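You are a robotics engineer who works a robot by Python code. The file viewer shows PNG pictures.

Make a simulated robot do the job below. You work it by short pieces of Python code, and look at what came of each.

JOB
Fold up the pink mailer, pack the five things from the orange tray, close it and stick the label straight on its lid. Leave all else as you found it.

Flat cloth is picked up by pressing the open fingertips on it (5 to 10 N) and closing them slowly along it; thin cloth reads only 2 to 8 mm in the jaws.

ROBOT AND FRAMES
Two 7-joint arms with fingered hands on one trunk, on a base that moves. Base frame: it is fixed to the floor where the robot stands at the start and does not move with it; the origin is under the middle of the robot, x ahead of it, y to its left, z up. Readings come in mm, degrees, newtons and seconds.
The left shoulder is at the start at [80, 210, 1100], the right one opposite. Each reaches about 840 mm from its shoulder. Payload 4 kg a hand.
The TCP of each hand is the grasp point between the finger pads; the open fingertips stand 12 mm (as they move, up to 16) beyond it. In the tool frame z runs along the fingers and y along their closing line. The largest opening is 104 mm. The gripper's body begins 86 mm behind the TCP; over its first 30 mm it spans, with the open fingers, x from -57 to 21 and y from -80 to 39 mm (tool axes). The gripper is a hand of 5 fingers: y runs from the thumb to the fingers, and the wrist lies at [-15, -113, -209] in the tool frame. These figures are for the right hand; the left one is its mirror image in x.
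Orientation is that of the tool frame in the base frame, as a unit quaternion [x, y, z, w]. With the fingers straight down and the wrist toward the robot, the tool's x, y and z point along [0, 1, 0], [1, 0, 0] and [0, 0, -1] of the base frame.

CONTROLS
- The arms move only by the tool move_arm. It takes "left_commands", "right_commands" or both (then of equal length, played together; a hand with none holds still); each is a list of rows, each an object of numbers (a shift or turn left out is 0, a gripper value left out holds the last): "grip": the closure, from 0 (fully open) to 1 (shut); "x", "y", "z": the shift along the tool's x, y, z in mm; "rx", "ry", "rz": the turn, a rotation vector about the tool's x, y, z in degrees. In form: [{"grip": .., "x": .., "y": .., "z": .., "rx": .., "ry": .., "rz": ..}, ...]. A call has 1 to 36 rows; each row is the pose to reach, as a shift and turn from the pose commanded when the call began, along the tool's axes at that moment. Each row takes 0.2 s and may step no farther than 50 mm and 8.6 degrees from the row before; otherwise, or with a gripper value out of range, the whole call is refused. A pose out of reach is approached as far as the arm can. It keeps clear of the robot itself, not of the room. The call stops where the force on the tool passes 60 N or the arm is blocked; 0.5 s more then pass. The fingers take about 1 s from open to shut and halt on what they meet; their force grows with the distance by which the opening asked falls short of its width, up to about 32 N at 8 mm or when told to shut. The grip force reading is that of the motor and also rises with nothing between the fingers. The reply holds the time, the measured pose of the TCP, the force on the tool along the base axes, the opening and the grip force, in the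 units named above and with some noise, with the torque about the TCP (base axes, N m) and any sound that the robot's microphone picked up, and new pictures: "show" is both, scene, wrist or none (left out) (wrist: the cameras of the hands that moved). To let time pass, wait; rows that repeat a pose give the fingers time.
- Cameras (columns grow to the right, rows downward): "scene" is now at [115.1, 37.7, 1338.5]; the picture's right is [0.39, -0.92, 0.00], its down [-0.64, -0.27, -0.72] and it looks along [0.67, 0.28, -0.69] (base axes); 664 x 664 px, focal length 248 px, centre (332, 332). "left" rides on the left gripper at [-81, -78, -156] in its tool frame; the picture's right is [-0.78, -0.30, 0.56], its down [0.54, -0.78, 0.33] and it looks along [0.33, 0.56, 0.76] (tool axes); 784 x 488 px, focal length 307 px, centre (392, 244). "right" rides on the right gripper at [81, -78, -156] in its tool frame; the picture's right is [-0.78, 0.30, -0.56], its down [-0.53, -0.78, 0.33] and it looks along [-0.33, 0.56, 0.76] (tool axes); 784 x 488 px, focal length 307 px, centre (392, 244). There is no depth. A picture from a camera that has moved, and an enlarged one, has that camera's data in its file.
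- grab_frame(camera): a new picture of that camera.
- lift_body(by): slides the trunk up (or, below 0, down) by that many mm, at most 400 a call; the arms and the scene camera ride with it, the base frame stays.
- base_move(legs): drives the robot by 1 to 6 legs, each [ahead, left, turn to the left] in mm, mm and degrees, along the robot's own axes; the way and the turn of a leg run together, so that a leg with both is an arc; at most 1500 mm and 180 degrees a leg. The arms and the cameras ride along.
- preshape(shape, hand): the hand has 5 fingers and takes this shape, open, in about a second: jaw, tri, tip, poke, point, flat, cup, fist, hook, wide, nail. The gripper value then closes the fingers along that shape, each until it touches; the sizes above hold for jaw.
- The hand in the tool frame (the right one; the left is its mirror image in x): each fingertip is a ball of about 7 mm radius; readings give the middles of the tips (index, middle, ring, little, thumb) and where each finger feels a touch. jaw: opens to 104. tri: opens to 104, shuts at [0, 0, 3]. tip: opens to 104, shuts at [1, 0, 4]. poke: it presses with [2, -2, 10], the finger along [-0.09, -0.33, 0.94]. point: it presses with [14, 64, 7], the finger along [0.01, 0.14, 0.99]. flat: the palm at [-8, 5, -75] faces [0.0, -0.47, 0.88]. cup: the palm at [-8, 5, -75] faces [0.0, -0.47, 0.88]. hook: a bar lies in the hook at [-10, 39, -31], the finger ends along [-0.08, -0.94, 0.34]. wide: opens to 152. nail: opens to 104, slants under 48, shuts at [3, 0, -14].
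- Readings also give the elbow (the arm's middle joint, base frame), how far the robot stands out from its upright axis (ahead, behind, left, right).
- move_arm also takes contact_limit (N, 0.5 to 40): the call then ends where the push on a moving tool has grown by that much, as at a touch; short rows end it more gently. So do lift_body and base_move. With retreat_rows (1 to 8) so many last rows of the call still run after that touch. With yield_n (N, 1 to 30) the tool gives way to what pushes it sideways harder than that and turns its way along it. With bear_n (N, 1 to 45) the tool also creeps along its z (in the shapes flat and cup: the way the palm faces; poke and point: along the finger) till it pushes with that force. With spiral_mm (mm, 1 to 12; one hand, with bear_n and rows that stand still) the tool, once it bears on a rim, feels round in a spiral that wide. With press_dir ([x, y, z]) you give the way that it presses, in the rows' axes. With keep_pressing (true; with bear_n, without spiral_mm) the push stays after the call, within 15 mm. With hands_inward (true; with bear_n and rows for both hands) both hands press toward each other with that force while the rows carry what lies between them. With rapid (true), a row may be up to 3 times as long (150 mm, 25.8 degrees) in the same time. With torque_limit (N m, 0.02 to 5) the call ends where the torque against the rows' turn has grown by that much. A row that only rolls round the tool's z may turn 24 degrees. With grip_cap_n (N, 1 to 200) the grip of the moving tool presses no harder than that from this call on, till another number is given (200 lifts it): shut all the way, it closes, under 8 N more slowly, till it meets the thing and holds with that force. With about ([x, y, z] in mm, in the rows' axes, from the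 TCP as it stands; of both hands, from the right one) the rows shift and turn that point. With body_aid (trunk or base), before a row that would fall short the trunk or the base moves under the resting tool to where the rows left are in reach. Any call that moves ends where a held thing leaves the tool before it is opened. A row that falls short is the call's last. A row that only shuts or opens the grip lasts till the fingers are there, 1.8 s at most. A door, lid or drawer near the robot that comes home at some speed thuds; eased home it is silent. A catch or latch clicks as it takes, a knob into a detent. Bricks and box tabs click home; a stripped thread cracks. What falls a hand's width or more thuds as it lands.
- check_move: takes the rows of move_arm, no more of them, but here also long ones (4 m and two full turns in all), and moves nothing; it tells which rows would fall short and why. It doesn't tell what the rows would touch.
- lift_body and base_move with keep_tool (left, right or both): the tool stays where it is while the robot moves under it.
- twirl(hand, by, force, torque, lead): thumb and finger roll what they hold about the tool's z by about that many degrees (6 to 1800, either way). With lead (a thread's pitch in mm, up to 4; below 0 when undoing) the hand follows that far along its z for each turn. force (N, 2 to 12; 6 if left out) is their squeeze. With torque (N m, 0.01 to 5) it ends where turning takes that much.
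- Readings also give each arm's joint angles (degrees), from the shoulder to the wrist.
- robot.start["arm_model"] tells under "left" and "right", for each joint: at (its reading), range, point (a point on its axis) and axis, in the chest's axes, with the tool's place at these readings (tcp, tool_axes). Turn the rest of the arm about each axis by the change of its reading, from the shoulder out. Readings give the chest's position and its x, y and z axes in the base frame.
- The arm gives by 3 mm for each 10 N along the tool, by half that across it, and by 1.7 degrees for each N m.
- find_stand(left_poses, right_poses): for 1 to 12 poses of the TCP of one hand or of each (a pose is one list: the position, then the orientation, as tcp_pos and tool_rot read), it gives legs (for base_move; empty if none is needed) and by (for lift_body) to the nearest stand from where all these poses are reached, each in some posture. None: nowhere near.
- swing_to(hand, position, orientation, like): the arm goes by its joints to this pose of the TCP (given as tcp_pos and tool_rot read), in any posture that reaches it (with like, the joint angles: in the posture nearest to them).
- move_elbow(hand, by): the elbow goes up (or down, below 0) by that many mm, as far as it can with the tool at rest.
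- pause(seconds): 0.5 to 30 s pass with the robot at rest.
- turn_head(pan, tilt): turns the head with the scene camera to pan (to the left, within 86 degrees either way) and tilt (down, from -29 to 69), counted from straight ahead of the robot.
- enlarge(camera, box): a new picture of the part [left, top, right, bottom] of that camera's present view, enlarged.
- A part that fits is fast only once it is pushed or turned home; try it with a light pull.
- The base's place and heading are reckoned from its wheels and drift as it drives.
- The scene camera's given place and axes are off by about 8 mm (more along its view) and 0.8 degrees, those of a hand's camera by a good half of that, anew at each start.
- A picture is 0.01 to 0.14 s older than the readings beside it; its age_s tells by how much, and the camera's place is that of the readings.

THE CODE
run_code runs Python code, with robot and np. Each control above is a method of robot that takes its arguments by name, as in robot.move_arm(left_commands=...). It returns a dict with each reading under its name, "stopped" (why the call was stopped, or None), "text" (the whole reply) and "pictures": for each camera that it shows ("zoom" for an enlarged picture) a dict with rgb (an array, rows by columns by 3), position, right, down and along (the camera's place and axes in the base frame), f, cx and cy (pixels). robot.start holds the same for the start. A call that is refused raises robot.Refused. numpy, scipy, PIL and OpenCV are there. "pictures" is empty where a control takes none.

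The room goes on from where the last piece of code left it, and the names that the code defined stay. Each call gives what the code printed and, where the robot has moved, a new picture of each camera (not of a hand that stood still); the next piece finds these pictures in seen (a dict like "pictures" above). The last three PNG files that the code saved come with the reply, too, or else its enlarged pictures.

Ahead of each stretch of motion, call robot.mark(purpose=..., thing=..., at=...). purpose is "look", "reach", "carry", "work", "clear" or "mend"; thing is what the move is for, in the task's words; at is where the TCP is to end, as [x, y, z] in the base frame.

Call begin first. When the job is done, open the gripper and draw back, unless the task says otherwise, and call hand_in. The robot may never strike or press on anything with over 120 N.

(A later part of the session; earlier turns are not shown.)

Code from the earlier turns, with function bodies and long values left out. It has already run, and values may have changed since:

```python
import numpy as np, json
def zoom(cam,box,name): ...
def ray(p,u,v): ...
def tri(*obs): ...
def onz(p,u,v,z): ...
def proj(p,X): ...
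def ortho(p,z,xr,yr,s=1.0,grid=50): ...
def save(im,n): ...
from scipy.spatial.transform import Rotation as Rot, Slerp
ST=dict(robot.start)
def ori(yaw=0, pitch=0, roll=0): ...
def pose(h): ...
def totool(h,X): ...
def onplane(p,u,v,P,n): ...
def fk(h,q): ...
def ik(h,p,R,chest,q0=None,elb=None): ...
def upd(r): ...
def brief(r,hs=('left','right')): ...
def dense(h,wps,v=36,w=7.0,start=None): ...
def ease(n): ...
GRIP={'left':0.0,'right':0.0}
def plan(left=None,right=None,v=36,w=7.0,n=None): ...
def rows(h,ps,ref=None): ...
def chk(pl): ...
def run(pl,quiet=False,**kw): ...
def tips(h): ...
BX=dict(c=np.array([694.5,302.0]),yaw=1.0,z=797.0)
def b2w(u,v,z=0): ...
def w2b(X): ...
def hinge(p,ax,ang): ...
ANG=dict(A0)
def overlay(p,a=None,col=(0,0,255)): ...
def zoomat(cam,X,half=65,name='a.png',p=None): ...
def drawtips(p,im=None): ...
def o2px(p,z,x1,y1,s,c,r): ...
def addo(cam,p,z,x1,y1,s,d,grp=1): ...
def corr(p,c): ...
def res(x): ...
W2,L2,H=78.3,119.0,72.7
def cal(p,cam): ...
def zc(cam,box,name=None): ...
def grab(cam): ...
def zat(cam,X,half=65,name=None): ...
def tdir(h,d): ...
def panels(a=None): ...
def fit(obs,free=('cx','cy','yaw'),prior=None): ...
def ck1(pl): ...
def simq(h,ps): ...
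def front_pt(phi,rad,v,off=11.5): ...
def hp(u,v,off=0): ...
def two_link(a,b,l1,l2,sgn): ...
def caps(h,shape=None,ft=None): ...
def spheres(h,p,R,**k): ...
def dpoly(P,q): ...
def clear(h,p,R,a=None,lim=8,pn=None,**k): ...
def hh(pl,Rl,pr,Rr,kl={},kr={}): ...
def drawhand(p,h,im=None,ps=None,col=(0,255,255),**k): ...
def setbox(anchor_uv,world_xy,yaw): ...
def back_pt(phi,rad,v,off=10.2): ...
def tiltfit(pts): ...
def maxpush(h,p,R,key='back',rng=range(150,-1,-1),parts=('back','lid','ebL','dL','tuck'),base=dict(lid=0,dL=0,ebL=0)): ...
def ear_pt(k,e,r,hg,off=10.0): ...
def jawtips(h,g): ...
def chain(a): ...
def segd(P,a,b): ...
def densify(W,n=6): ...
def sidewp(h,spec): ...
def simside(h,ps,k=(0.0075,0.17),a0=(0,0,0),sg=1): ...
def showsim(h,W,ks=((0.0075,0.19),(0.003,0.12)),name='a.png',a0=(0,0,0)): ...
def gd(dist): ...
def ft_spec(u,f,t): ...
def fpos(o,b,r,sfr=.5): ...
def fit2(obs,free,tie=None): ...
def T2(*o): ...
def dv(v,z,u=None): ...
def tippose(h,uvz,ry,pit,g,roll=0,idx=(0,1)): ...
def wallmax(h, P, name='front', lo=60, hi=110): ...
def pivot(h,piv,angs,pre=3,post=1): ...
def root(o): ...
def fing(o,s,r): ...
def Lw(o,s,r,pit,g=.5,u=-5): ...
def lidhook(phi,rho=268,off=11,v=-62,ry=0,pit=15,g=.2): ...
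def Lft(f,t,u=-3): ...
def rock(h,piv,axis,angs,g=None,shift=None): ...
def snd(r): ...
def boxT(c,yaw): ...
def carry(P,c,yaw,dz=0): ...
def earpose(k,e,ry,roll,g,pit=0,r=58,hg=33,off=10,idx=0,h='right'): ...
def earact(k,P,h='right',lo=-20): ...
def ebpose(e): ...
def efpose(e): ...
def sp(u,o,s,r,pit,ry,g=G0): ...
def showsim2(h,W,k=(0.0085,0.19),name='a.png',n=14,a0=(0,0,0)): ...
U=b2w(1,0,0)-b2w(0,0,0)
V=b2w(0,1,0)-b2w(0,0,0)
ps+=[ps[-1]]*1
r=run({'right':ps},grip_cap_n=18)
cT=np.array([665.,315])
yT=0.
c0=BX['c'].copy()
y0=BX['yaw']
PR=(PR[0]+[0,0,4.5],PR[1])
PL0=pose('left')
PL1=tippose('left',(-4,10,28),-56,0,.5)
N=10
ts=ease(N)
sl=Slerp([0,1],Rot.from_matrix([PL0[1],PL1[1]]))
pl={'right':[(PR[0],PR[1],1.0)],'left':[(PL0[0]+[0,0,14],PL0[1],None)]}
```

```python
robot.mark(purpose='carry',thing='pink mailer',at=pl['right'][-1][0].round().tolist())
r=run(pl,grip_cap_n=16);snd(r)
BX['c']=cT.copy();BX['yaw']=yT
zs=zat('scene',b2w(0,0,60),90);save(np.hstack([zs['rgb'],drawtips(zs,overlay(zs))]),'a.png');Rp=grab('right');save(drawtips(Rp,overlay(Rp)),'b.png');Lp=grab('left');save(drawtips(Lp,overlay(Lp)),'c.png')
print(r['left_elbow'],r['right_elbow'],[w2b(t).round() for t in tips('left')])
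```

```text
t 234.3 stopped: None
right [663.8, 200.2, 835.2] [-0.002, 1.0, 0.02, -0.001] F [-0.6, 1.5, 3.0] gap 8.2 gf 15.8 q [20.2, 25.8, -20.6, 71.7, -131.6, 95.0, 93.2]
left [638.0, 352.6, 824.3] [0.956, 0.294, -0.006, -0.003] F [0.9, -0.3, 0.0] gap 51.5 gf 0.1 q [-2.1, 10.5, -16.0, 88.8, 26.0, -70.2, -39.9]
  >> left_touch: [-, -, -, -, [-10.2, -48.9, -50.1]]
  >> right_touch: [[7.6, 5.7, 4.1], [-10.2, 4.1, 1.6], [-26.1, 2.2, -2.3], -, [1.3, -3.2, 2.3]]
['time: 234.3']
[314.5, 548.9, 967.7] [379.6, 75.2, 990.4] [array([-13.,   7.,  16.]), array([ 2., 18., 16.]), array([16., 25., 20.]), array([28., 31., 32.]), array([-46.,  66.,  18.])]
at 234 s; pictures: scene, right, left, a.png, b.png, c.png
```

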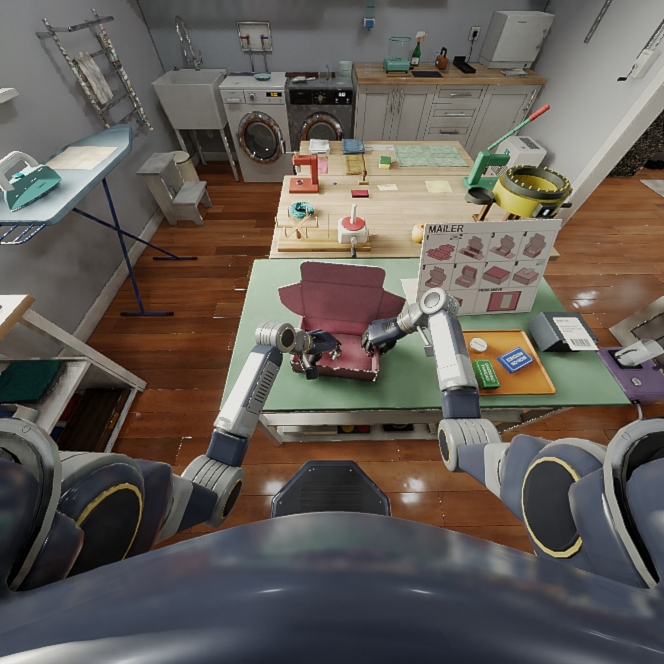

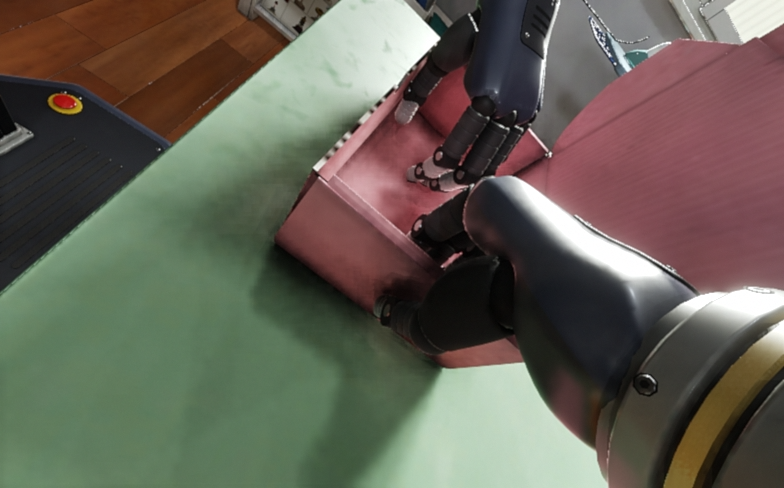

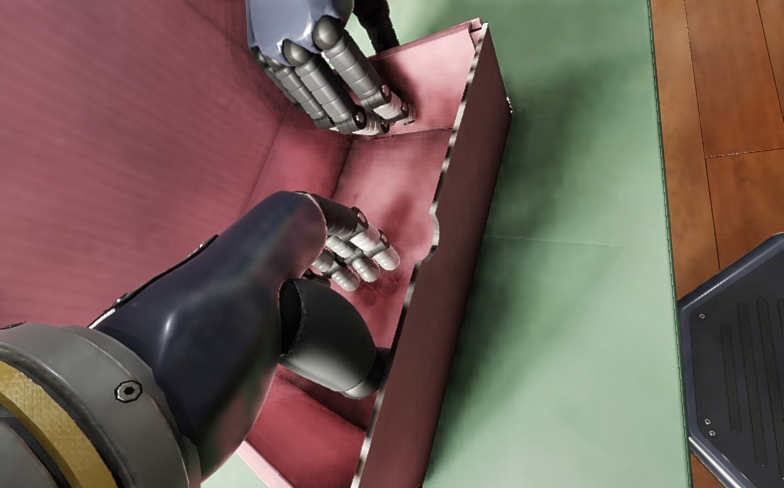

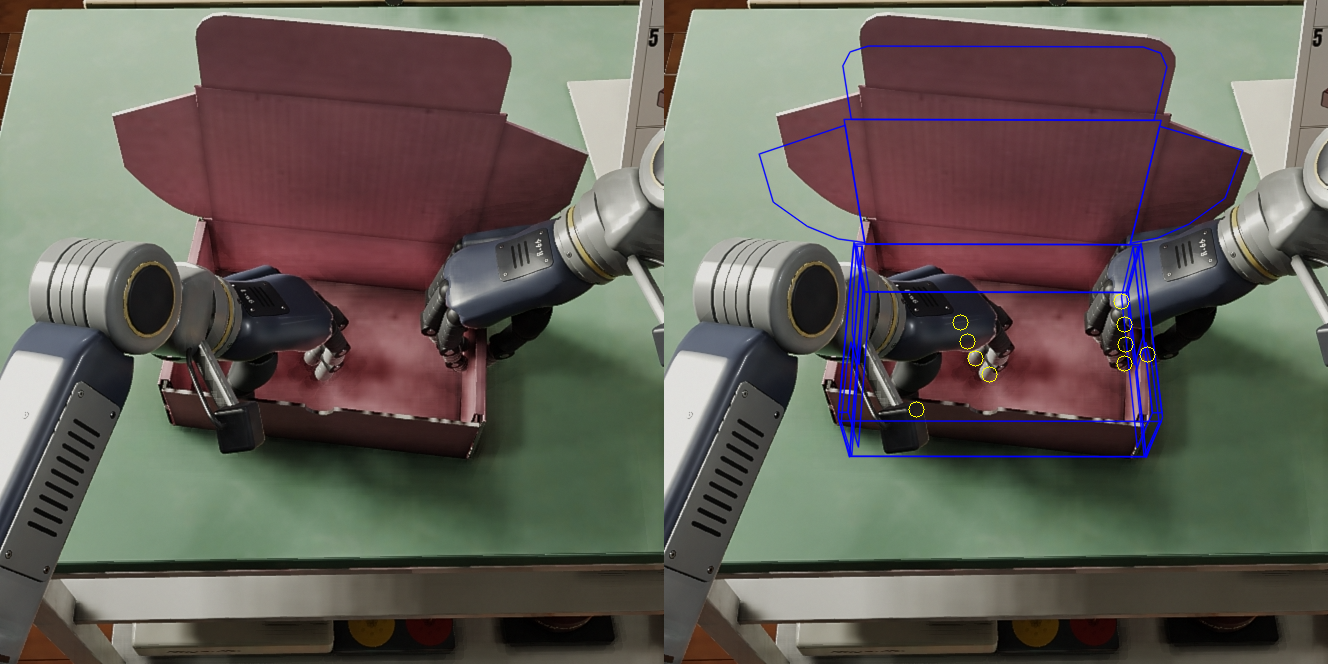

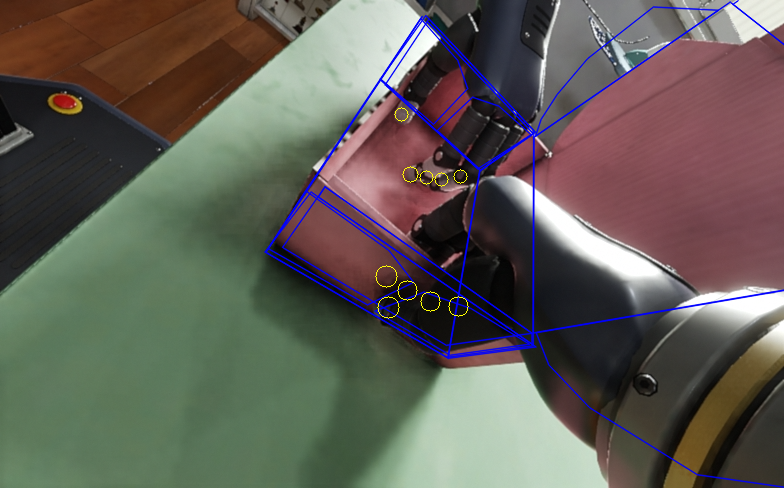

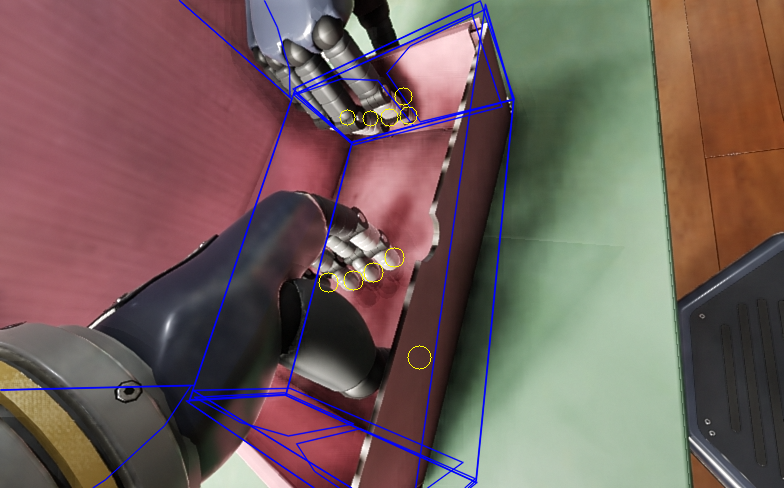

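```python
BX['c']=np.array([678.,313]);BX['yaw']=-6
obs=[(zs,'front',2,161,386),(zs,'front',3,481,424),(zs,'base',0,468,456),(zs,'base',3,170,420),(zs,'dL',4,114,116),(zs,'lid',2,195,87),(zs,'lid',3,506,115),(zs,'dR',4,587,155),(zs,'back',2,199,218),(zs,'dL',3,125,166),(Lp,'front',3,486,24),(Rp,'front',3,317,168),(Rp,'back',2,549,155),(Rp,'base',0,277,241)]
fit(obs,free=('cx','cy','yaw','front','back','lid','dL','dR'))
save(np.hstack([zs['rgb'],drawtips(zs,overlay(zs))]),'a.png')
print([w2b(t).round() for t in tips('left')],clear('left',*pose('left'),lim=15))
```

```text
{'cx': 680.5, 'cy': 317.6, 'yaw': -7.1, 'front': 85.6, 'back': 91.7, 'lid': -3.5, 'dL': 6.5, 'dR': 1.1} res [1.2 1.8 2.  3.8 1.2 0.5 0.4 0.8 3.1 0.5 0.6 0.8 1.4 2.4]
[array([-29.,   0.,  16.]), array([-15.,  14.,  16.]), array([-2., 22., 20.]), array([ 9., 30., 32.]), array([-68.,  55.,  18.])] [('base', 't0', 8), ('base', 't1', 8), ('base', 't4', 9), ('front', 'th2', -3), ('front', 'th1', -3), ('front', 't4', -1), ('table', 't0', 12), ('table', 't1', 12), ('table', 't4', 13)]
at 234 s; pictures: a.png
```

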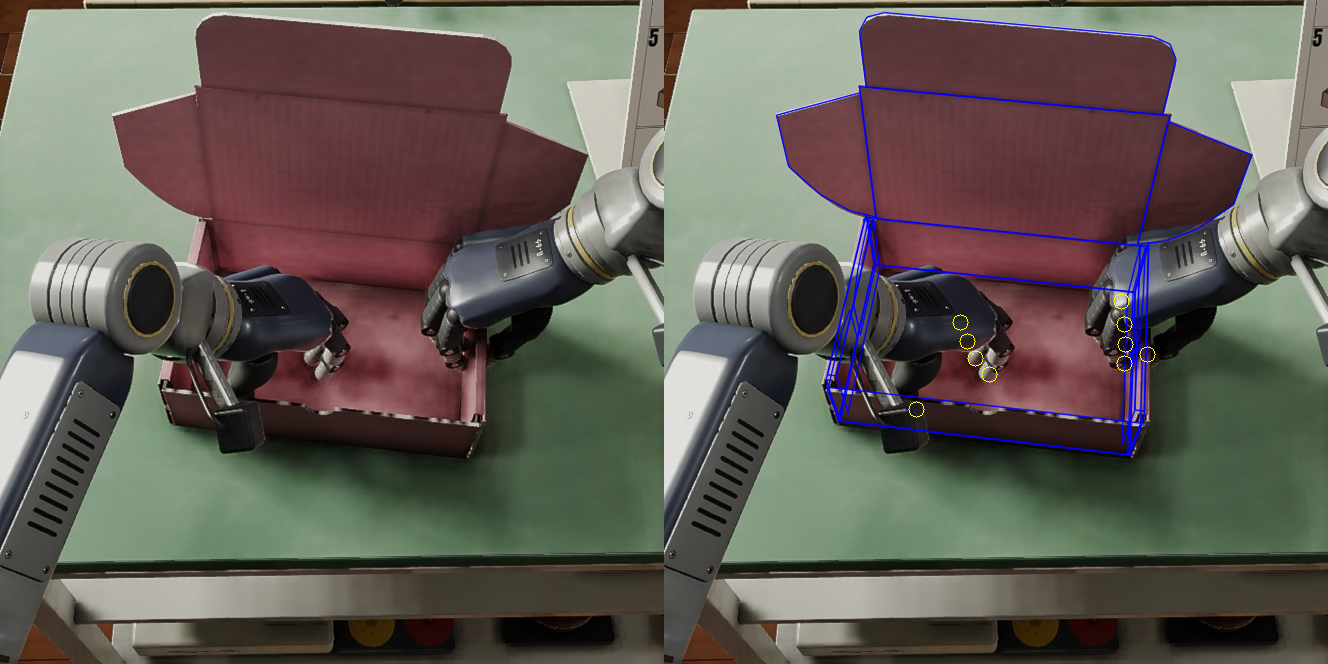

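```python
U=b2w(1,0,0)-b2w(0,0,0);V=b2w(0,1,0)-b2w(0,0,0)
ANG.update(back=90.5,lid=-2)
def flap_pt(s,th,tilt,al,r,off=10):
    # s=+1 left, -1 right; al along the lid from its hinge, r out along the flap, off on its outer side
    ub=W2+73.5;T=hinge([W2,0,0],[0,-1,0],ANG['back'])@hinge([ub,0,0],[0,-1,0],tilt)@hinge([0,s*110,0],[s,0,0],th)
    return b2w(*(T@np.array([ub+al,s*(110+r),-off,1]))[:3])
def flappose(h,th,tilt,ry,roll,pit,g=.55,al=62,r=52,off=10):
    s=1 if h=='left' else -1;R_=ori(BX['yaw']-s*ry,pit,-s*roll);return (flap_pt(s,th,tilt,al,r,off)-R_@jawtips(h,g)[0],R_,g)
HL=tippose('left',(-4,10,9),-54,0,.5)
print(clear('left',HL[0],HL[1],{'lid':17},lim=20,ft=jawtips('left',.5)))
SW=[(0,-2,30,24,4,19),(8,5,30,24,4,10),(22,15,30,24,4,10),(45,9,32,22,4,10),(70,4,36,20,4,10),(90,0,40,18,4,10),(104,-3,44,16,4,10)]
for th,tl,ry,ro,pit,off in SW:
    P=flappose('right',th,tl,ry,ro,pit,off=off)
    print(th,w2b(P[0]).round(),clear('right',P[0],P[1],{'dR':th,'lid':tl},lim=14,ft=jawtips('right',.55)),hh(HL[0],HL[1],P[0],P[1],kl=dict(ft=jawtips('left',.5)),kr=dict(ft=jawtips('right',.55))))
```

```text
[('base', 't4', 0), ('base', 't0', 0), ('base', 't1', 1), ('front', 'th2', 19), ('table', 't4', 4), ('table', 't0', 4), ('table', 't1', 5)]
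0 [  75. -183.  135.] [('dR', 't0', 10)] ('f1', 't0', 188)
8 [  51. -184.  135.] [('dR', 't0', 1), ('dR', 't1', 11), ('dR', 'f0', 13)] ('palm', 't0', 178)
22 [  28. -183.  130.] [('dR', 't0', 1), ('dR', 't1', 13)] ('palm', 't0', 167)
45 [  16. -176.  130.] [('dR', 't0', 1), ('dR', 'f0', 10)] ('palm', 't0', 155)
70 [   7. -161.  132.] [('dR', 't0', 1), ('dR', 'f0', 3)] ('palm', 't0', 137)
90 [   6. -145.  136.] [('dR', 'f0', -3), ('dR', 't0', -1), ('dR', 't1', 14)] ('palm', 't0', 121)
104 [  10. -133.  138.] [('lid', 'f2', 13), ('dR', 'f0', -6), ('dR', 't0', -5), ('dR', 'f1', 6)] ('palm', 't0', 111)
at 234 s; pictures: none, as the robot has not moved
```

```python
p0,R0_=pose('right');GRIP['right']=.6
P0=flappose('right',1,-2,30,24,4,off=20)
W=[(p0+[0,0,50],R0_,.55),(p0+[0,0,82]-V*25-U*4,ori(BX['yaw']+88,2,3),.55),(b2w(10,-205,132),ori(BX['yaw']+55,3,14),.55),(P0[0]-V*34-U*8,P0[1],.55),P0]
pl=plan(right=W,v=34,w=7.5);pl['right']=[(p0+[0,0,1],R0_,.6)]+pl['right'];N=len(pl['right'])
pL=pose('left');HLh=(HL[0]+[0,0,9],HL[1],None)
L_,f_=dense('left',[HLh,(HL[0],HL[1],None)],8,7);n=6
pl['left']=[(pL[0],pL[1],None)]*2+[(f_(t)[0],f_(t)[1],None) for t in ease(n)];pl['left']+=[pl['left'][-1]]*(N-len(pl['left']))
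print(N,ck1(pl))
for a in pl['right']: print(w2b(a[0]).round(),clear('right',a[0],a[1],lim=14,ft=jawtips('right',a[2])))
```

```text
15 every row is in reach
[  -2. -118.   33.] [('sR', 'f3', 11), ('iR', 'f3', 11), ('iR', 't0', 12)]
[  -2. -118.   45.] [('iR', 't0', 12)]
[  -2. -118.   70.] [('iR', 't0', 13)]
[  -4. -127.  100.] []
[  -5. -148.  116.] []
[  -3. -164.  122.] []
[   0. -179.  127.] [('dR', 'palm', 13), ('dR', 'f3', 14)]
[   4. -192.  130.] [('dR', 'f3', 9), ('dR', 't3', 10)]
[   8. -202.  132.] [('dR', 'f2', 10), ('dR', 't2', 13)]
[  15. -209.  133.] [('dR', 'f2', 13)]
[  30. -214.  134.] [('dR', 'f0', 13)]
[  50. -217.  134.] [('dR', 'f0', 8), ('dR', 't0', 10)]
[  67. -218.  135.] []
[  73. -199.  135.] [('dR', 't0', 10)]
[  75. -184.  135.] [('dR', 't0', 11)]
at 234 s; pictures: scene
```

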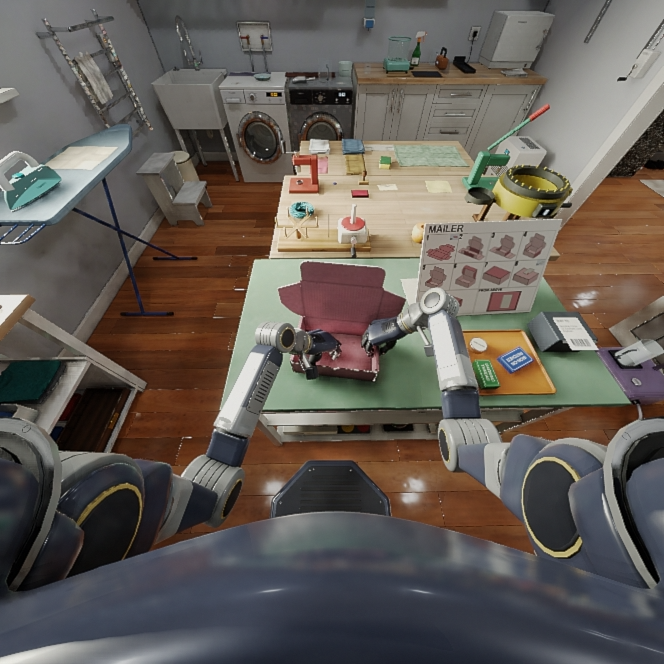

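```python
robot.mark(purpose='reach',thing='right dust flap of the pink mailer',at=P0[0].round().tolist())
r=run(pl);snd(r)
p,R=pose('left')
robot.mark(purpose='work',thing='base of the pink mailer',at=(p-[0,0,2]).round().tolist())
r=run({'left':[(p,R,None)]*4},bear_n=26,keep_pressing=True);snd(r)
zs=zat('scene',b2w(20,-60,80),90);save(np.hstack([zs['rgb'],drawtips(zs,overlay(zs))]),'a.png');Rp=grab('right');save(drawtips(Rp,overlay(Rp)),'b.png')
```

```text
t 238.9 stopped: None
right [731.2, 125.4, 936.8] [0.544, 0.813, 0.143, -0.153] F [0.3, -0.3, -0.1] gap 45.8 gf 0.1 q [24.1, 27.8, -5.7, 82.5, -135.6, 87.8, 154.7]
left [661.7, 356.6, 818.0] [0.969, 0.248, 0.003, -0.003] F [-0.2, 0.4, 0.6] gap 52.1 gf 0.1 q [-1.0, 15.1, -15.7, 82.1, 30.4, -70.4, -48.0]
['time: 238.9']
t 240.2 stopped: None
left [663.8, 354.7, 813.7] [0.969, 0.248, 0.006, 0.001] F [-4.1, 1.5, 27.8] gap 51.5 gf 0.1 q [-1.1, 15.6, -15.7, 80.6, 30.9, -69.4, -48.6]
  >> left_touch: [[-10.2, 33.5, 11.9], [6.9, 32.1, 11.8], -, -, [-4.9, -39.1, 12.2]]
['time: 240.2']
at 240 s; pictures: scene, right, left, a.png, b.png
```

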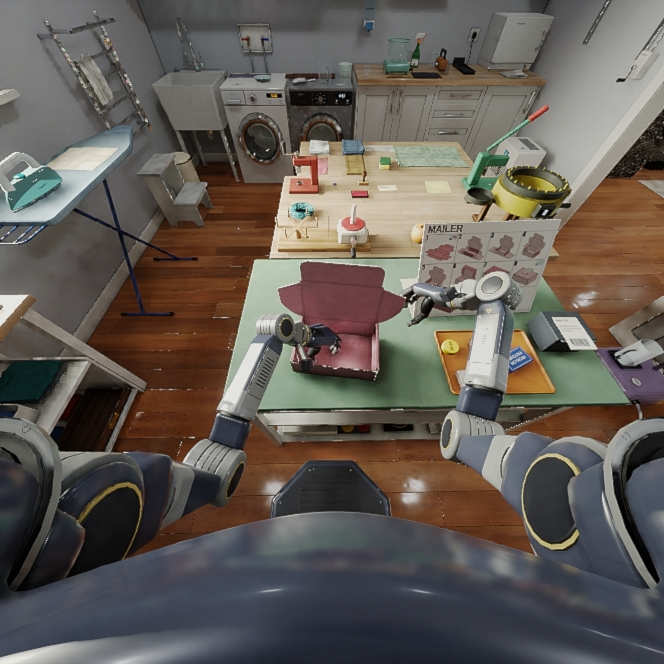

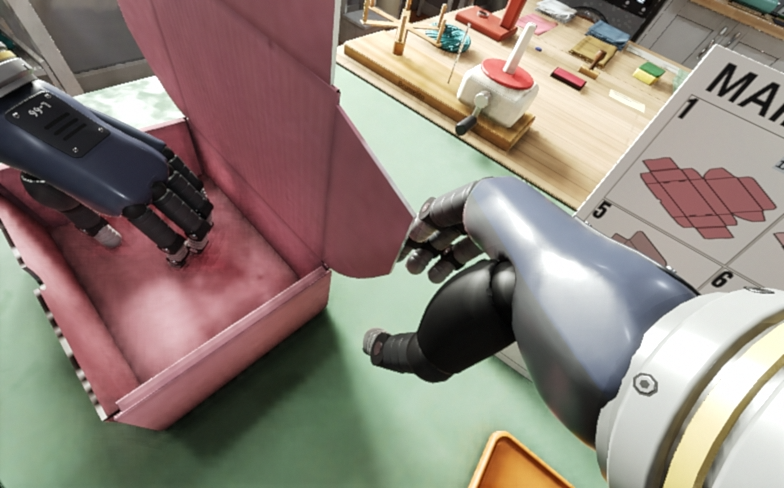

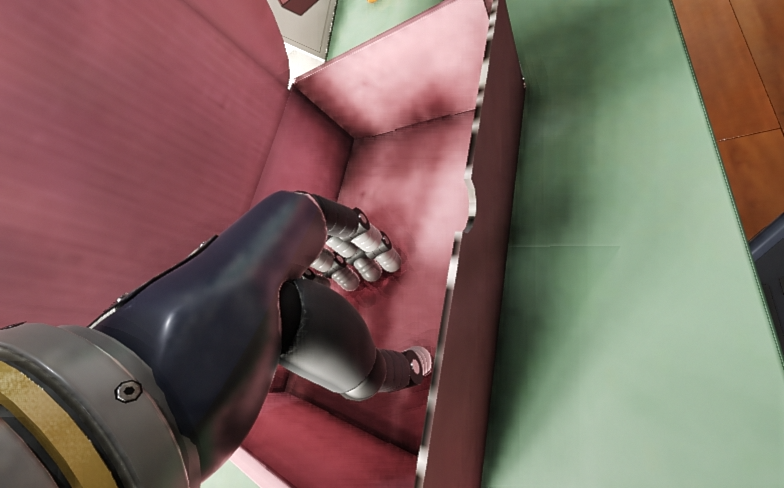

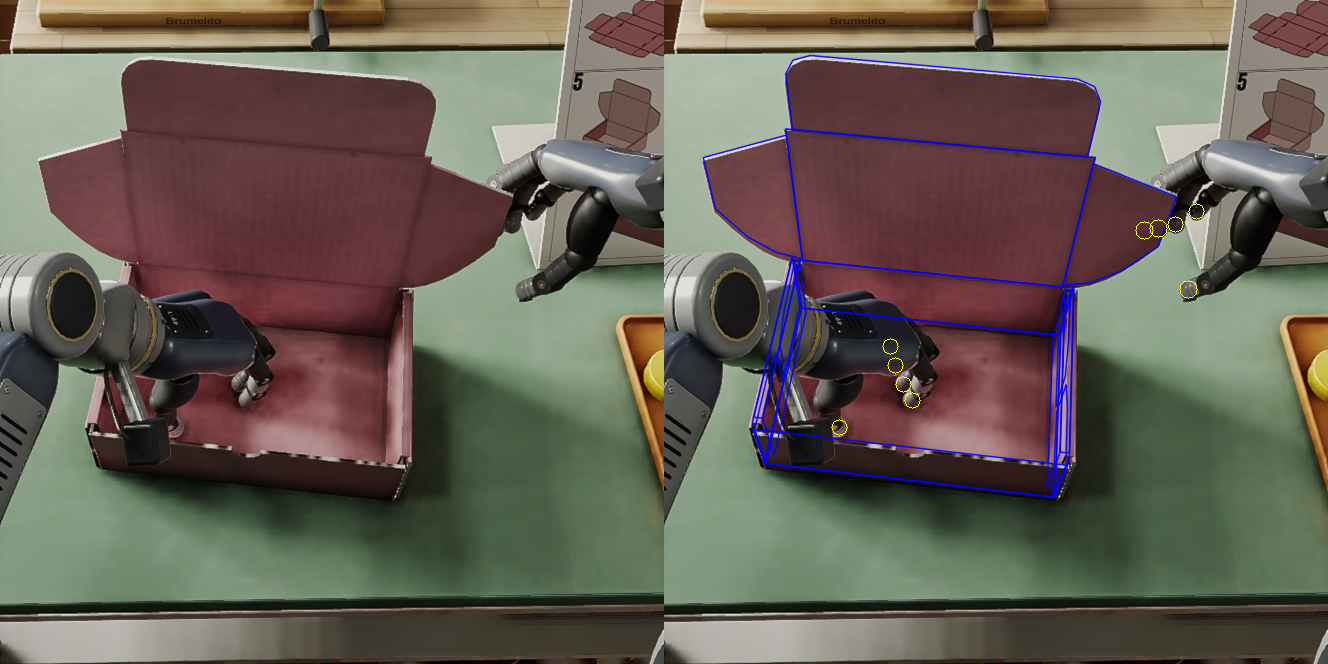

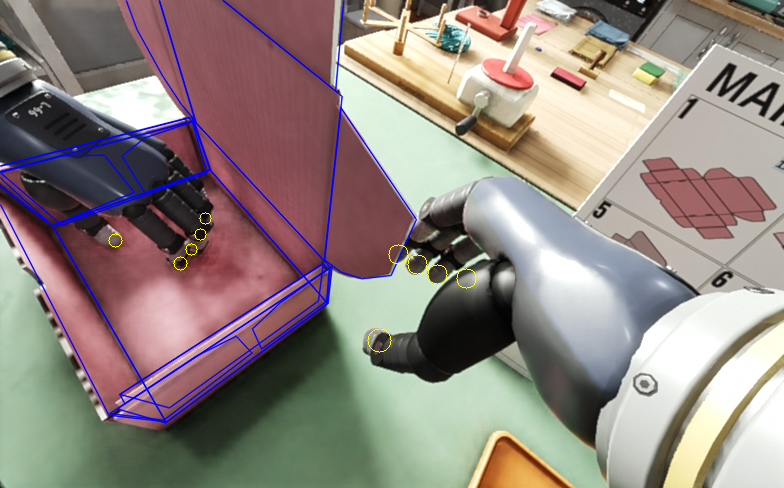

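```python
def flapfw(h,f,w,ry,roll,pit=4,z=139,g=.55):
    s=1 if h=='left' else -1;R_=ori(BX['yaw']-s*ry,pit,-s*roll);return (b2w(W2+1-f,s*(110+w),z)-R_@jawtips(h,g)[0],R_,None)
FW=[(-10,52,30,24),(5,52,30,24),(22,49,30,24),(37,42,31,23),(47,32,33,22),(52,20,36,21),(53,11,39,20),(53,4,41,19)]
W=[flapfw('right',*a) for a in FW]
pl={'right':[(a[0],a[1],None) for a in plan(right=W,v=12,w=5)['right']]}
print(len(pl['right']),ck1(pl),earact('dR',(W[-1][0],W[-1][1],.55),lo=85))
robot.mark(purpose='work',thing='right dust flap of the pink mailer',at=W[-1][0].round().tolist())
r=run(pl);snd(r);print(r['left_force'])
zs=zat('scene',b2w(20,-60,80),90);save(np.hstack([zs['rgb'],drawtips(zs,overlay(zs,{'dR':98}))]),'a.png')
```

```text
10 every row is in reach 102.0
t 242.7 stopped: None
right [669.6, 176.8, 942.9] [0.471, 0.866, 0.107, -0.127] F [0.2, -3.9, -0.7] gap 46.3 gf 0.1 q [21.8, 19.8, -9.7, 96.3, -137.0, 92.5, 152.8]
  >> left_touch: [[-10.4, 35.6, 12.0], [6.4, 31.9, 11.8], -, -, [-3.3, -39.4, 10.4]]
  >> right_touch: [[11.7, 41.9, -8.6], -, -, -, -]
['time: 242.7']
[-3.6, 1.5, 26.1]
at 243 s; pictures: scene, right, a.png
```

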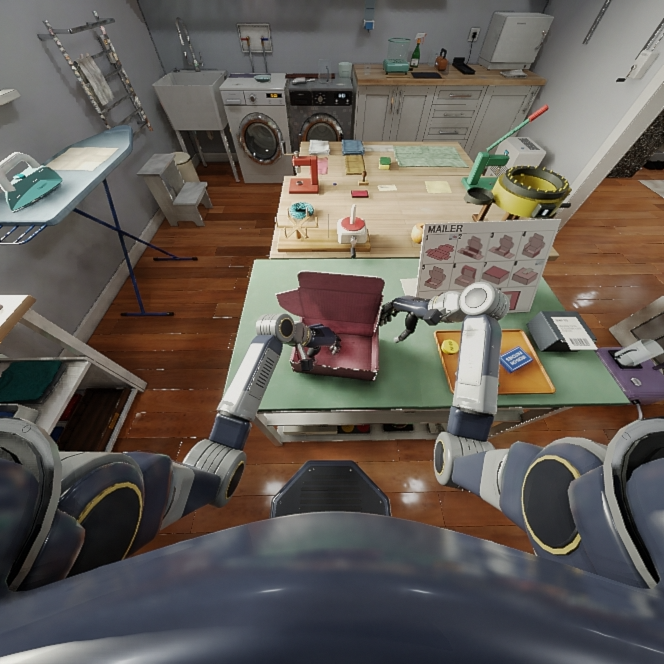

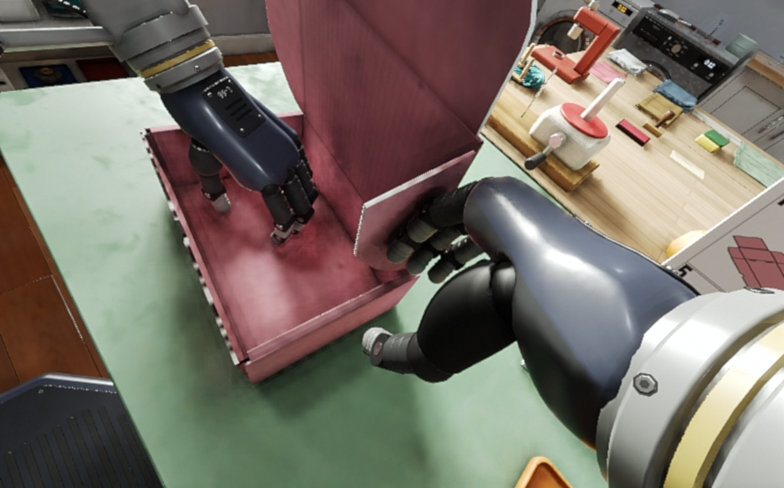

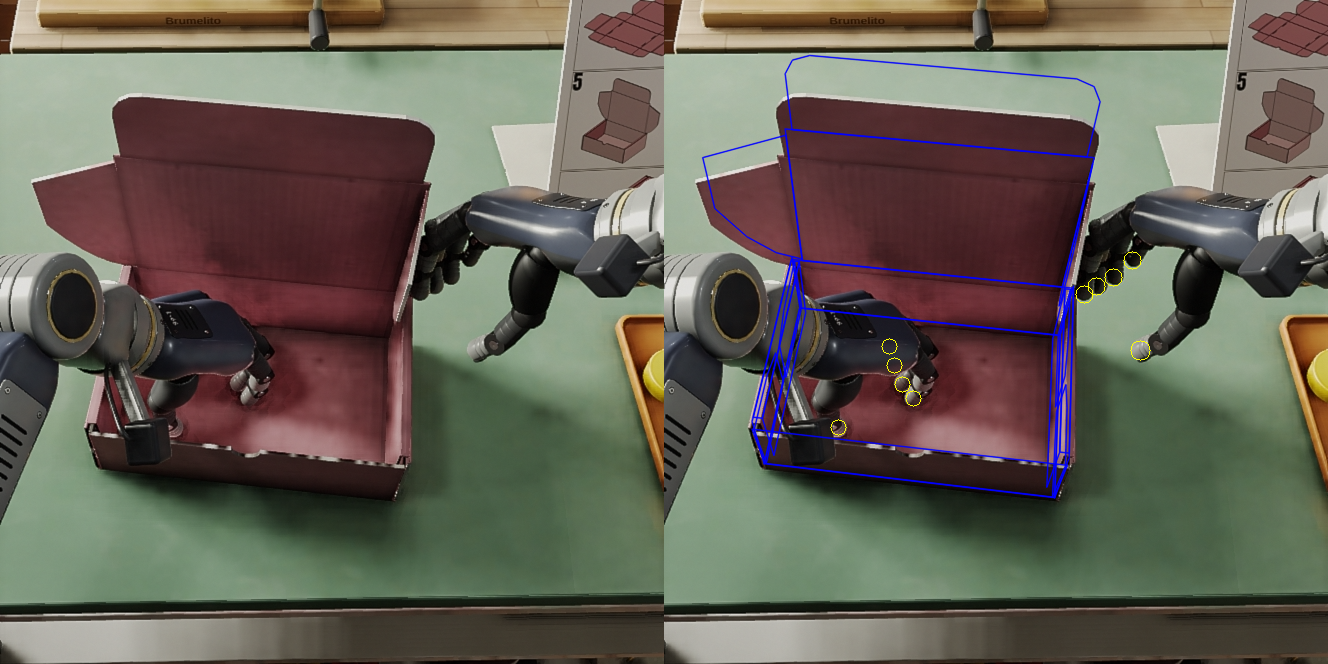

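```python
Rp=grab('right');ANG.update(dR=98,lid=6)
obs=[(zs,'lid',2,113,155),(zs,'lid',3,430,183),(zs,'dL',4,33,181),(zs,'dL',3,51,232),(zs,'dR',4,402,278),(zs,'dR',3,395,322),(Rp,'dR',4,363,205),(Rp,'dR',3,355,254),(Rp,'lid',3,481,137),(zs,'front',3,403,464),(zs,'base',0,393,499),(zs,'base',3,99,467),(zs,'front',2,88,430)]
fit(obs,free=('cx','cy','yaw','front','lid','dL','dR'))
save(overlay(Rp),'b.png')
```

```text
{'cx': 678.2, 'cy': 317.8, 'yaw': -6.8, 'front': 87.6, 'lid': 5.9, 'dL': 12.1, 'dR': 98.3} res [1.4 0.7 3.6 4.6 3.8 2.1 0.8 1.4 4.  1.  1.4 1.  0.5]
at 243 s; pictures: b.png
```

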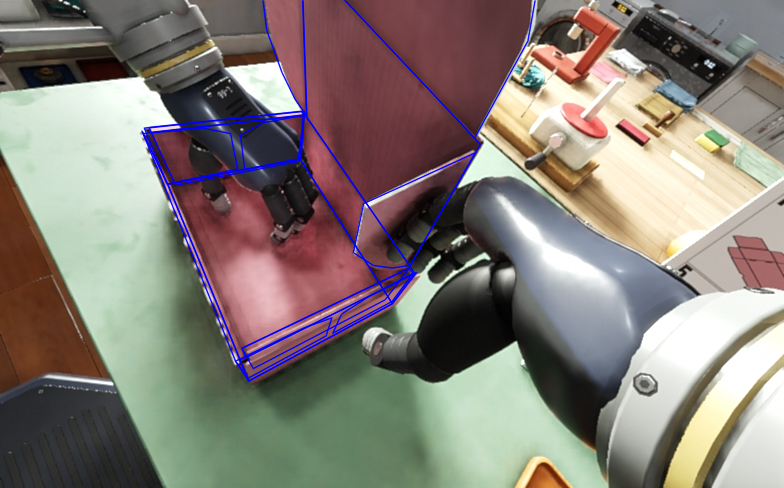

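```python
U=b2w(1,0,0)-b2w(0,0,0);V=b2w(0,1,0)-b2w(0,0,0)
ANG.update(dL=8,lid=3,dR=50)
GRIP['right']=.55;GRIP['left']=.5
HR=tippose('right',(4,-8,9),45,0,.5)
WR=[flapfw('right',55,24,41,19),flapfw('right',56,48,41,17),tippose('right',(-14,-160,135),42,3,.5,roll=12),tippose('right',(-12,-85,122),44,0,.5,roll=4),tippose('right',(0,-22,100),45,0,.5),tippose('right',(4,-8,55),45,0,.5),HR]
pL=pose('left');P0=flappose('left',8,3,30,24,4,off=24,al=66,r=50)
WL=[(pL[0]+[0,0,55],pL[1],.5),(pL[0]+[0,0,98]+V*25,pL[1],.5),(b2w(-22,150,130),ori(BX['yaw']-42,2,-10),.55),(b2w(5,212,136),ori(BX['yaw']-34,3,-19),.55),(P0[0]+V*36-U*8,P0[1],.55),P0]
pl=plan(left=WL,right=WR,v=34,w=7.5);N=len(pl['left'])
for a,b in zip(pl['left'],pl['right']): print(w2b(a[0]).round(),clear('left',a[0],a[1],lim=12,ft=jawtips('left',a[2])),'|',w2b(b[0]).round(),clear('right',b[0],b[1],lim=12,ft=jawtips('right',b[2])),hh(a[0],a[1],b[0],b[1],kl=dict(ft=jawtips('left',a[2])),kr=dict(ft=jawtips('right',b[2]))))
print(N,ck1(pl));print(clear('right',HR[0],HR[1],{'lid':18},lim=20,ft=jawtips('right',.5)))
```

```text
[-19.  35.  22.] [('base', 't4', 8), ('base', 't0', 8), ('base', 't1', 9), ('table', 't4', 12)] | [   7. -151.  139.] [('dR', 'f0', -11), ('dR', 't1', -9), ('dR', 'f1', -5)] ('palm', 't0', 124)
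[-19.  35.  46.] [] | [   6. -176.  139.] [('dR', 't0', -8), ('dR', 'f0', -5), ('dR', 't1', 7)] ('palm', 'f0', 144)
[-19.  38.  77.] [] | [ -13. -184.  139.] [('dR', 'f0', -2), ('dR', 't0', -1), ('dR', 'f1', 10)] ('f0', 'f0', 144)
[-19.  56. 105.] [] | [ -40. -180.  138.] [('dR', 'f1', 11)] ('f0', 'f0', 152)
[-20.  81. 117.] [] | [ -40. -157.  135.] [('dR', 'f2', -4), ('dR', 't2', 1), ('dR', 'f3', 7)] ('f0', 'f0', 154)
[-22. 114. 124.] [] | [ -38. -123.  130.] [('dR', 'f3', 3), ('dR', 'palm', 9), ('dR', 't3', 10)] ('f0', 'f0', 153)
[-22. 148. 130.] [] | [-35. -92. 124.] [] ('f0', 'f0', 158)
[-16. 182. 133.] [] | [-29. -62. 115.] [] ('f0', 'f0', 166)
[  1. 210. 136.] [] | [-24. -42. 102.] [] ('f0', 'f0', 180)
[ 32. 216. 138.] [('dL', 'f0', 10), ('dL', 't0', 12)] | [-22. -32.  75.] [] ('t0', 'f0', 185)
[ 60. 220. 140.] [] | [-21. -30.  46.] [] ('t0', 'f0', 203)
[ 65. 200. 140.] [] | [-21. -30.  24.] [('base', 't4', 10), ('base', 't0', 10), ('base', 't1', 11)] ('t0', 'palm', 190)
[ 67. 184. 140.] [] | [-21. -30.  14.] [('base', 't4', 0), ('base', 't0', 0), ('base', 't1', 1), ('table', 't4', 4), ('table', 't0', 4), ('table', 't1', 5)] ('t0', 'palm', 180)
13 every row is in reach
[('base', 't4', 0), ('base', 't0', 0), ('base', 't1', 1), ('front', 'th2', 17), ('front', 'th1', 18), ('front', 'thenar', 19), ('table', 't4', 4), ('table', 't0', 4), ('table', 't1', 5)]
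at 243 s; pictures: scene
```

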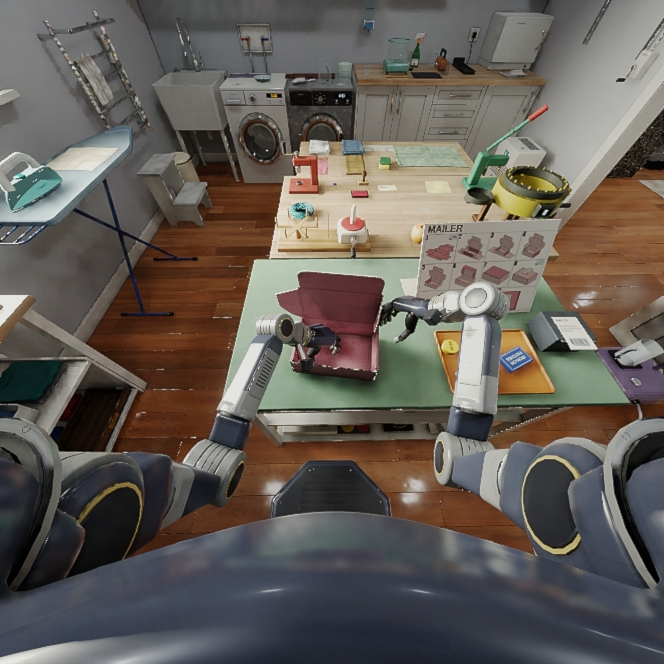

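```python
WR=[flapfw('right',55,24,41,19),flapfw('right',58,50,41,17),tippose('right',(-32,-162,135),42,3,.5,roll=12),tippose('right',(-34,-90,122),44,0,.5,roll=4),tippose('right',(-4,-25,102),45,0,.5),tippose('right',(4,-8,55),45,0,.5),HR]
pr=plan(right=WR,v=30,w=7.5)['right']
WL2=[(a[0]+[0,0,11],a[1],a[2]) for a in WL]
pll=[(pL[0],pL[1],None)]*2+plan(left=WL2,v=36,w=7.5,n=len(pr)-2)['left']
N=max(len(pr),len(pll));pr+=[pr[-1]]*(N-len(pr));pll+=[pll[-1]]*(N-len(pll))
pl={'left':pll,'right':pr}
for a,b in zip(pl['left'],pl['right']): print(w2b(b[0]).round(),clear('right',b[0],b[1],lim=12,ft=jawtips('right',b[2])),hh(a[0]-[0,0,11],a[1],b[0],b[1],kl=dict(ft=jawtips('left',a[2] or .5)),kr=dict(ft=jawtips('right',b[2]))))
t_=ck1(pl);print(N,t_)
```

```text
[   7. -151.  139.] [('dR', 'f0', -11), ('dR', 't1', -9), ('dR', 'f1', -5)] ('palm', 't0', 130)
[   5. -175.  139.] [('dR', 't0', -7), ('dR', 'f0', -6), ('dR', 't1', 6)] ('palm', 't0', 152)
[ -10. -186.  139.] [('dR', 'f0', -3), ('dR', 't0', -2)] ('palm', 't0', 156)
[ -48. -186.  139.] [] ('palm', 'f0', 147)
[ -58. -177.  137.] [] ('f0', 'f0', 136)
[ -59. -148.  133.] [] ('f0', 'f0', 122)
[ -59. -115.  127.] [] ('f0', 'f0', 119)
[-52. -87. 122.] [] ('f0', 'f0', 131)
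[-37. -60. 114.] [] ('f0', 'f0', 143)
[-27. -43. 102.] [] ('f0', 'f0', 170)
[-22. -32.  74.] [] ('t0', 'f0', 181)
[-21. -30.  45.] [] ('t0', 'f0', 202)
[-21. -30.  24.] [('base', 't4', 10), ('base', 't0', 10), ('base', 't1', 11)] ('t0', 'palm', 192)
[-21. -30.  14.] [('base', 't4', -1), ('base', 't0', 0), ('base', 't1', 0), ('table', 't4', 4), ('table', 't0', 4), ('table', 't1', 5)] ('t0', 'palm', 180)
14 every row is in reach
at 243 s; pictures: scene
```

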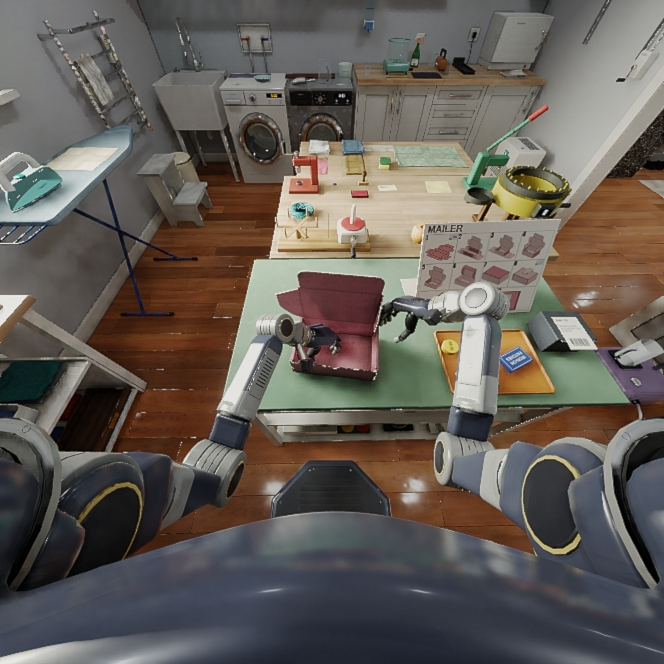

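```python
robot.mark(purpose='reach',thing='left dust flap of the pink mailer',at=P0[0].round().tolist())
r=run(pl);snd(r)
p,R=pose('right')
robot.mark(purpose='work',thing='base of the pink mailer',at=(p-[0,0,2]).round().tolist())
r=run({'right':[(p,R,None)]*4},bear_n=26,keep_pressing=True);snd(r)
print(w2b(pose('left')[0]).round(),w2b(P0[0]).round())
zs=zat('scene',b2w(20,20,80),95);save(np.hstack([zs['rgb'],drawtips(zs,overlay(zs))]),'a.png');Lp=grab('left');save(drawtips(Lp,overlay(Lp)),'b.png')
```

```text
t 246.9 stopped: None
left [766.3, 492.4, 939.9] [0.873, 0.44, -0.172, 0.12] F [0.5, -0.2, 0.7] gap 47.0 gf 0.1 q [12.2, 39.0, 1.3, 66.1, 43.6, -90.6, -35.4]
right [651.0, 291.5, 817.3] [0.431, 0.902, 0.0, -0.002] F [0.3, 0.6, -1.3] gap 51.7 gf 0.1 q [6.6, 6.8, -24.8, 91.5, -163.5, 63.1, 157.4]
['time: 246.9']
t 248.2 stopped: None
right [655.2, 291.7, 816.0] [0.432, 0.902, 0.003, 0.0] F [-1.8, -1.1, 27.9] gap 51.8 gf 0.1 q [6.4, 7.5, -24.7, 89.9, -163.0, 61.9, 157.2]
  >> right_touch: [[10.1, 32.7, 11.8], [-8.3, 30.6, 11.4], -, -, [3.9, -40.3, 12.0]]
['time: 248.2']
[ 65. 184. 138.] [ 67. 184. 140.]
at 248 s; pictures: scene, right, left, a.png, b.png
```

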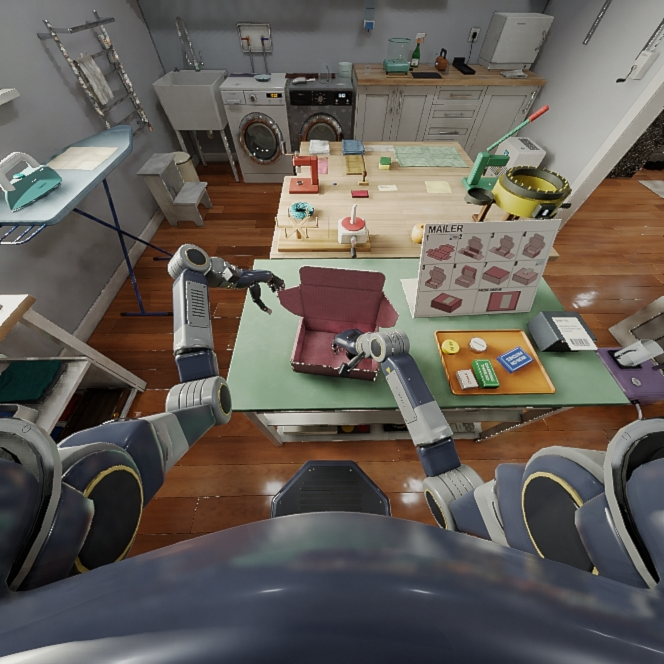

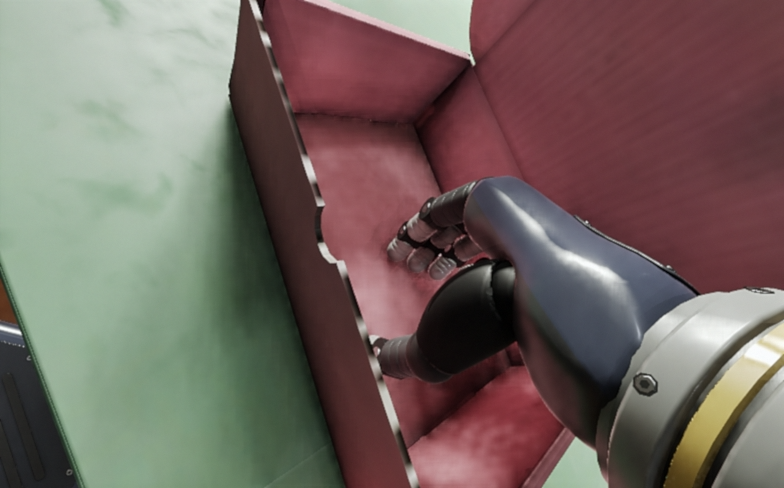

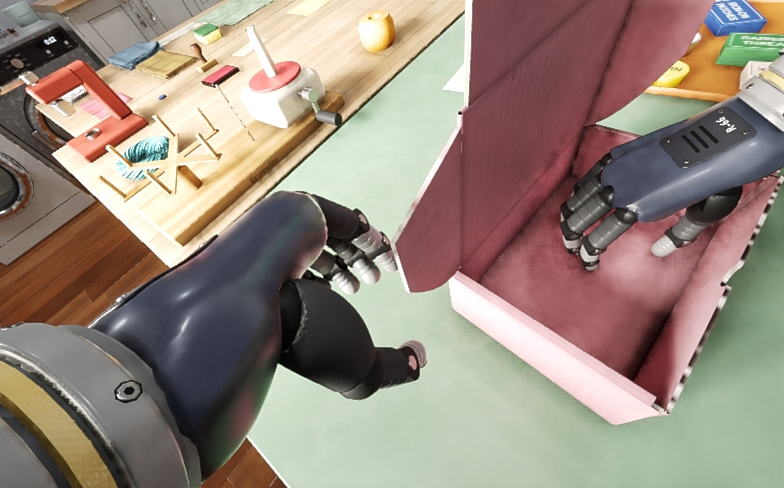

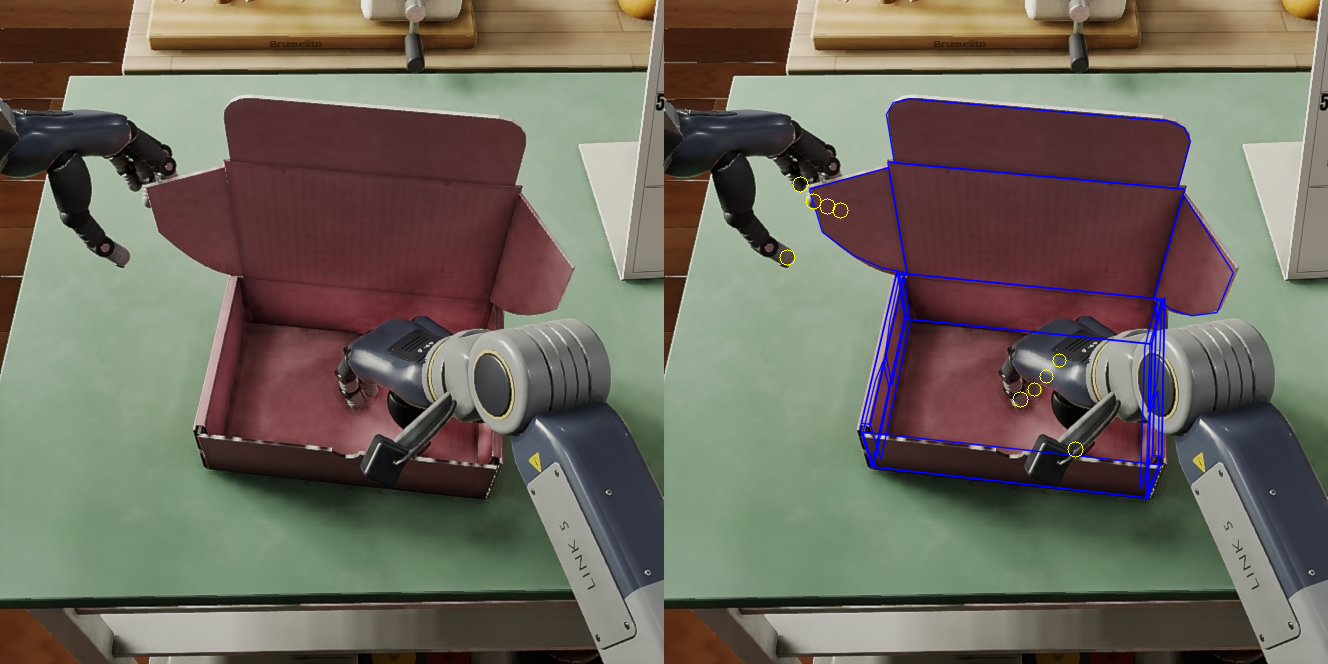

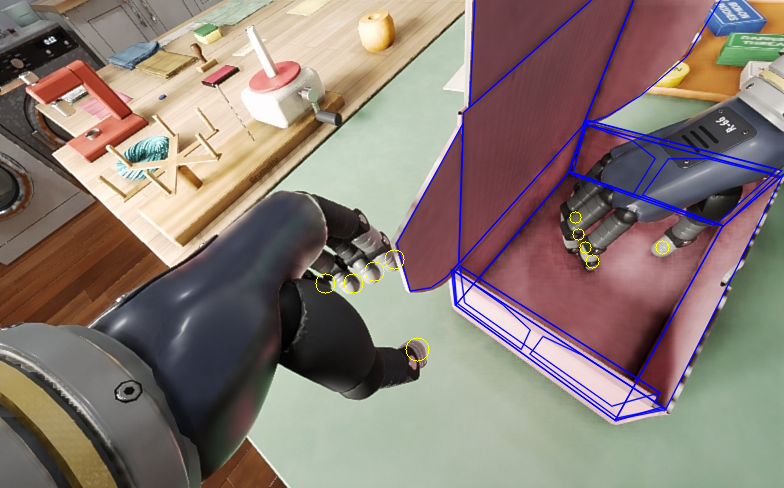

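```python
ANG['dR']=46
FW=[(-2,52,30,24),(10,52,30,24),(25,49,30,24),(40,42,31,23),(50,32,33,22),(55,20,36,21),(56,11,39,20),(56,3,41,19)]
W=[flapfw('left',*a) for a in FW]
pl={'left':[(a[0],a[1],None) for a in plan(left=W,v=12,w=5)['left']]}
print(len(pl['left']),ck1(pl))
robot.mark(purpose='work',thing='left dust flap of the pink mailer',at=W[-1][0].round().tolist())
r=run(pl);snd(r);print(r['right_force'])
zs=zat('scene',b2w(20,20,80),95);save(np.hstack([zs['rgb'],drawtips(zs,overlay(zs,{'dL':98,'lid':7}))]),'a.png')
```

```text
10 every row is in reach
t 250.8 stopped: None
left [699.2, 455.3, 944.6] [0.917, 0.361, -0.143, 0.092] F [0.7, 3.6, 1.1] gap 46.7 gf 0.1 q [9.7, 30.1, -1.9, 81.9, 44.2, -96.5, -37.1]
  >> left_touch: [[-11.4, 41.5, -9.1], -, -, -, -]
  >> right_touch: [[10.3, 37.3, 12.1], [-9.0, 33.0, 12.3], -, -, [3.8, -39.2, 12.1]]
['time: 250.8']
[-3.7, -2.3, 25.0]
at 251 s; pictures: scene, left, a.png
```

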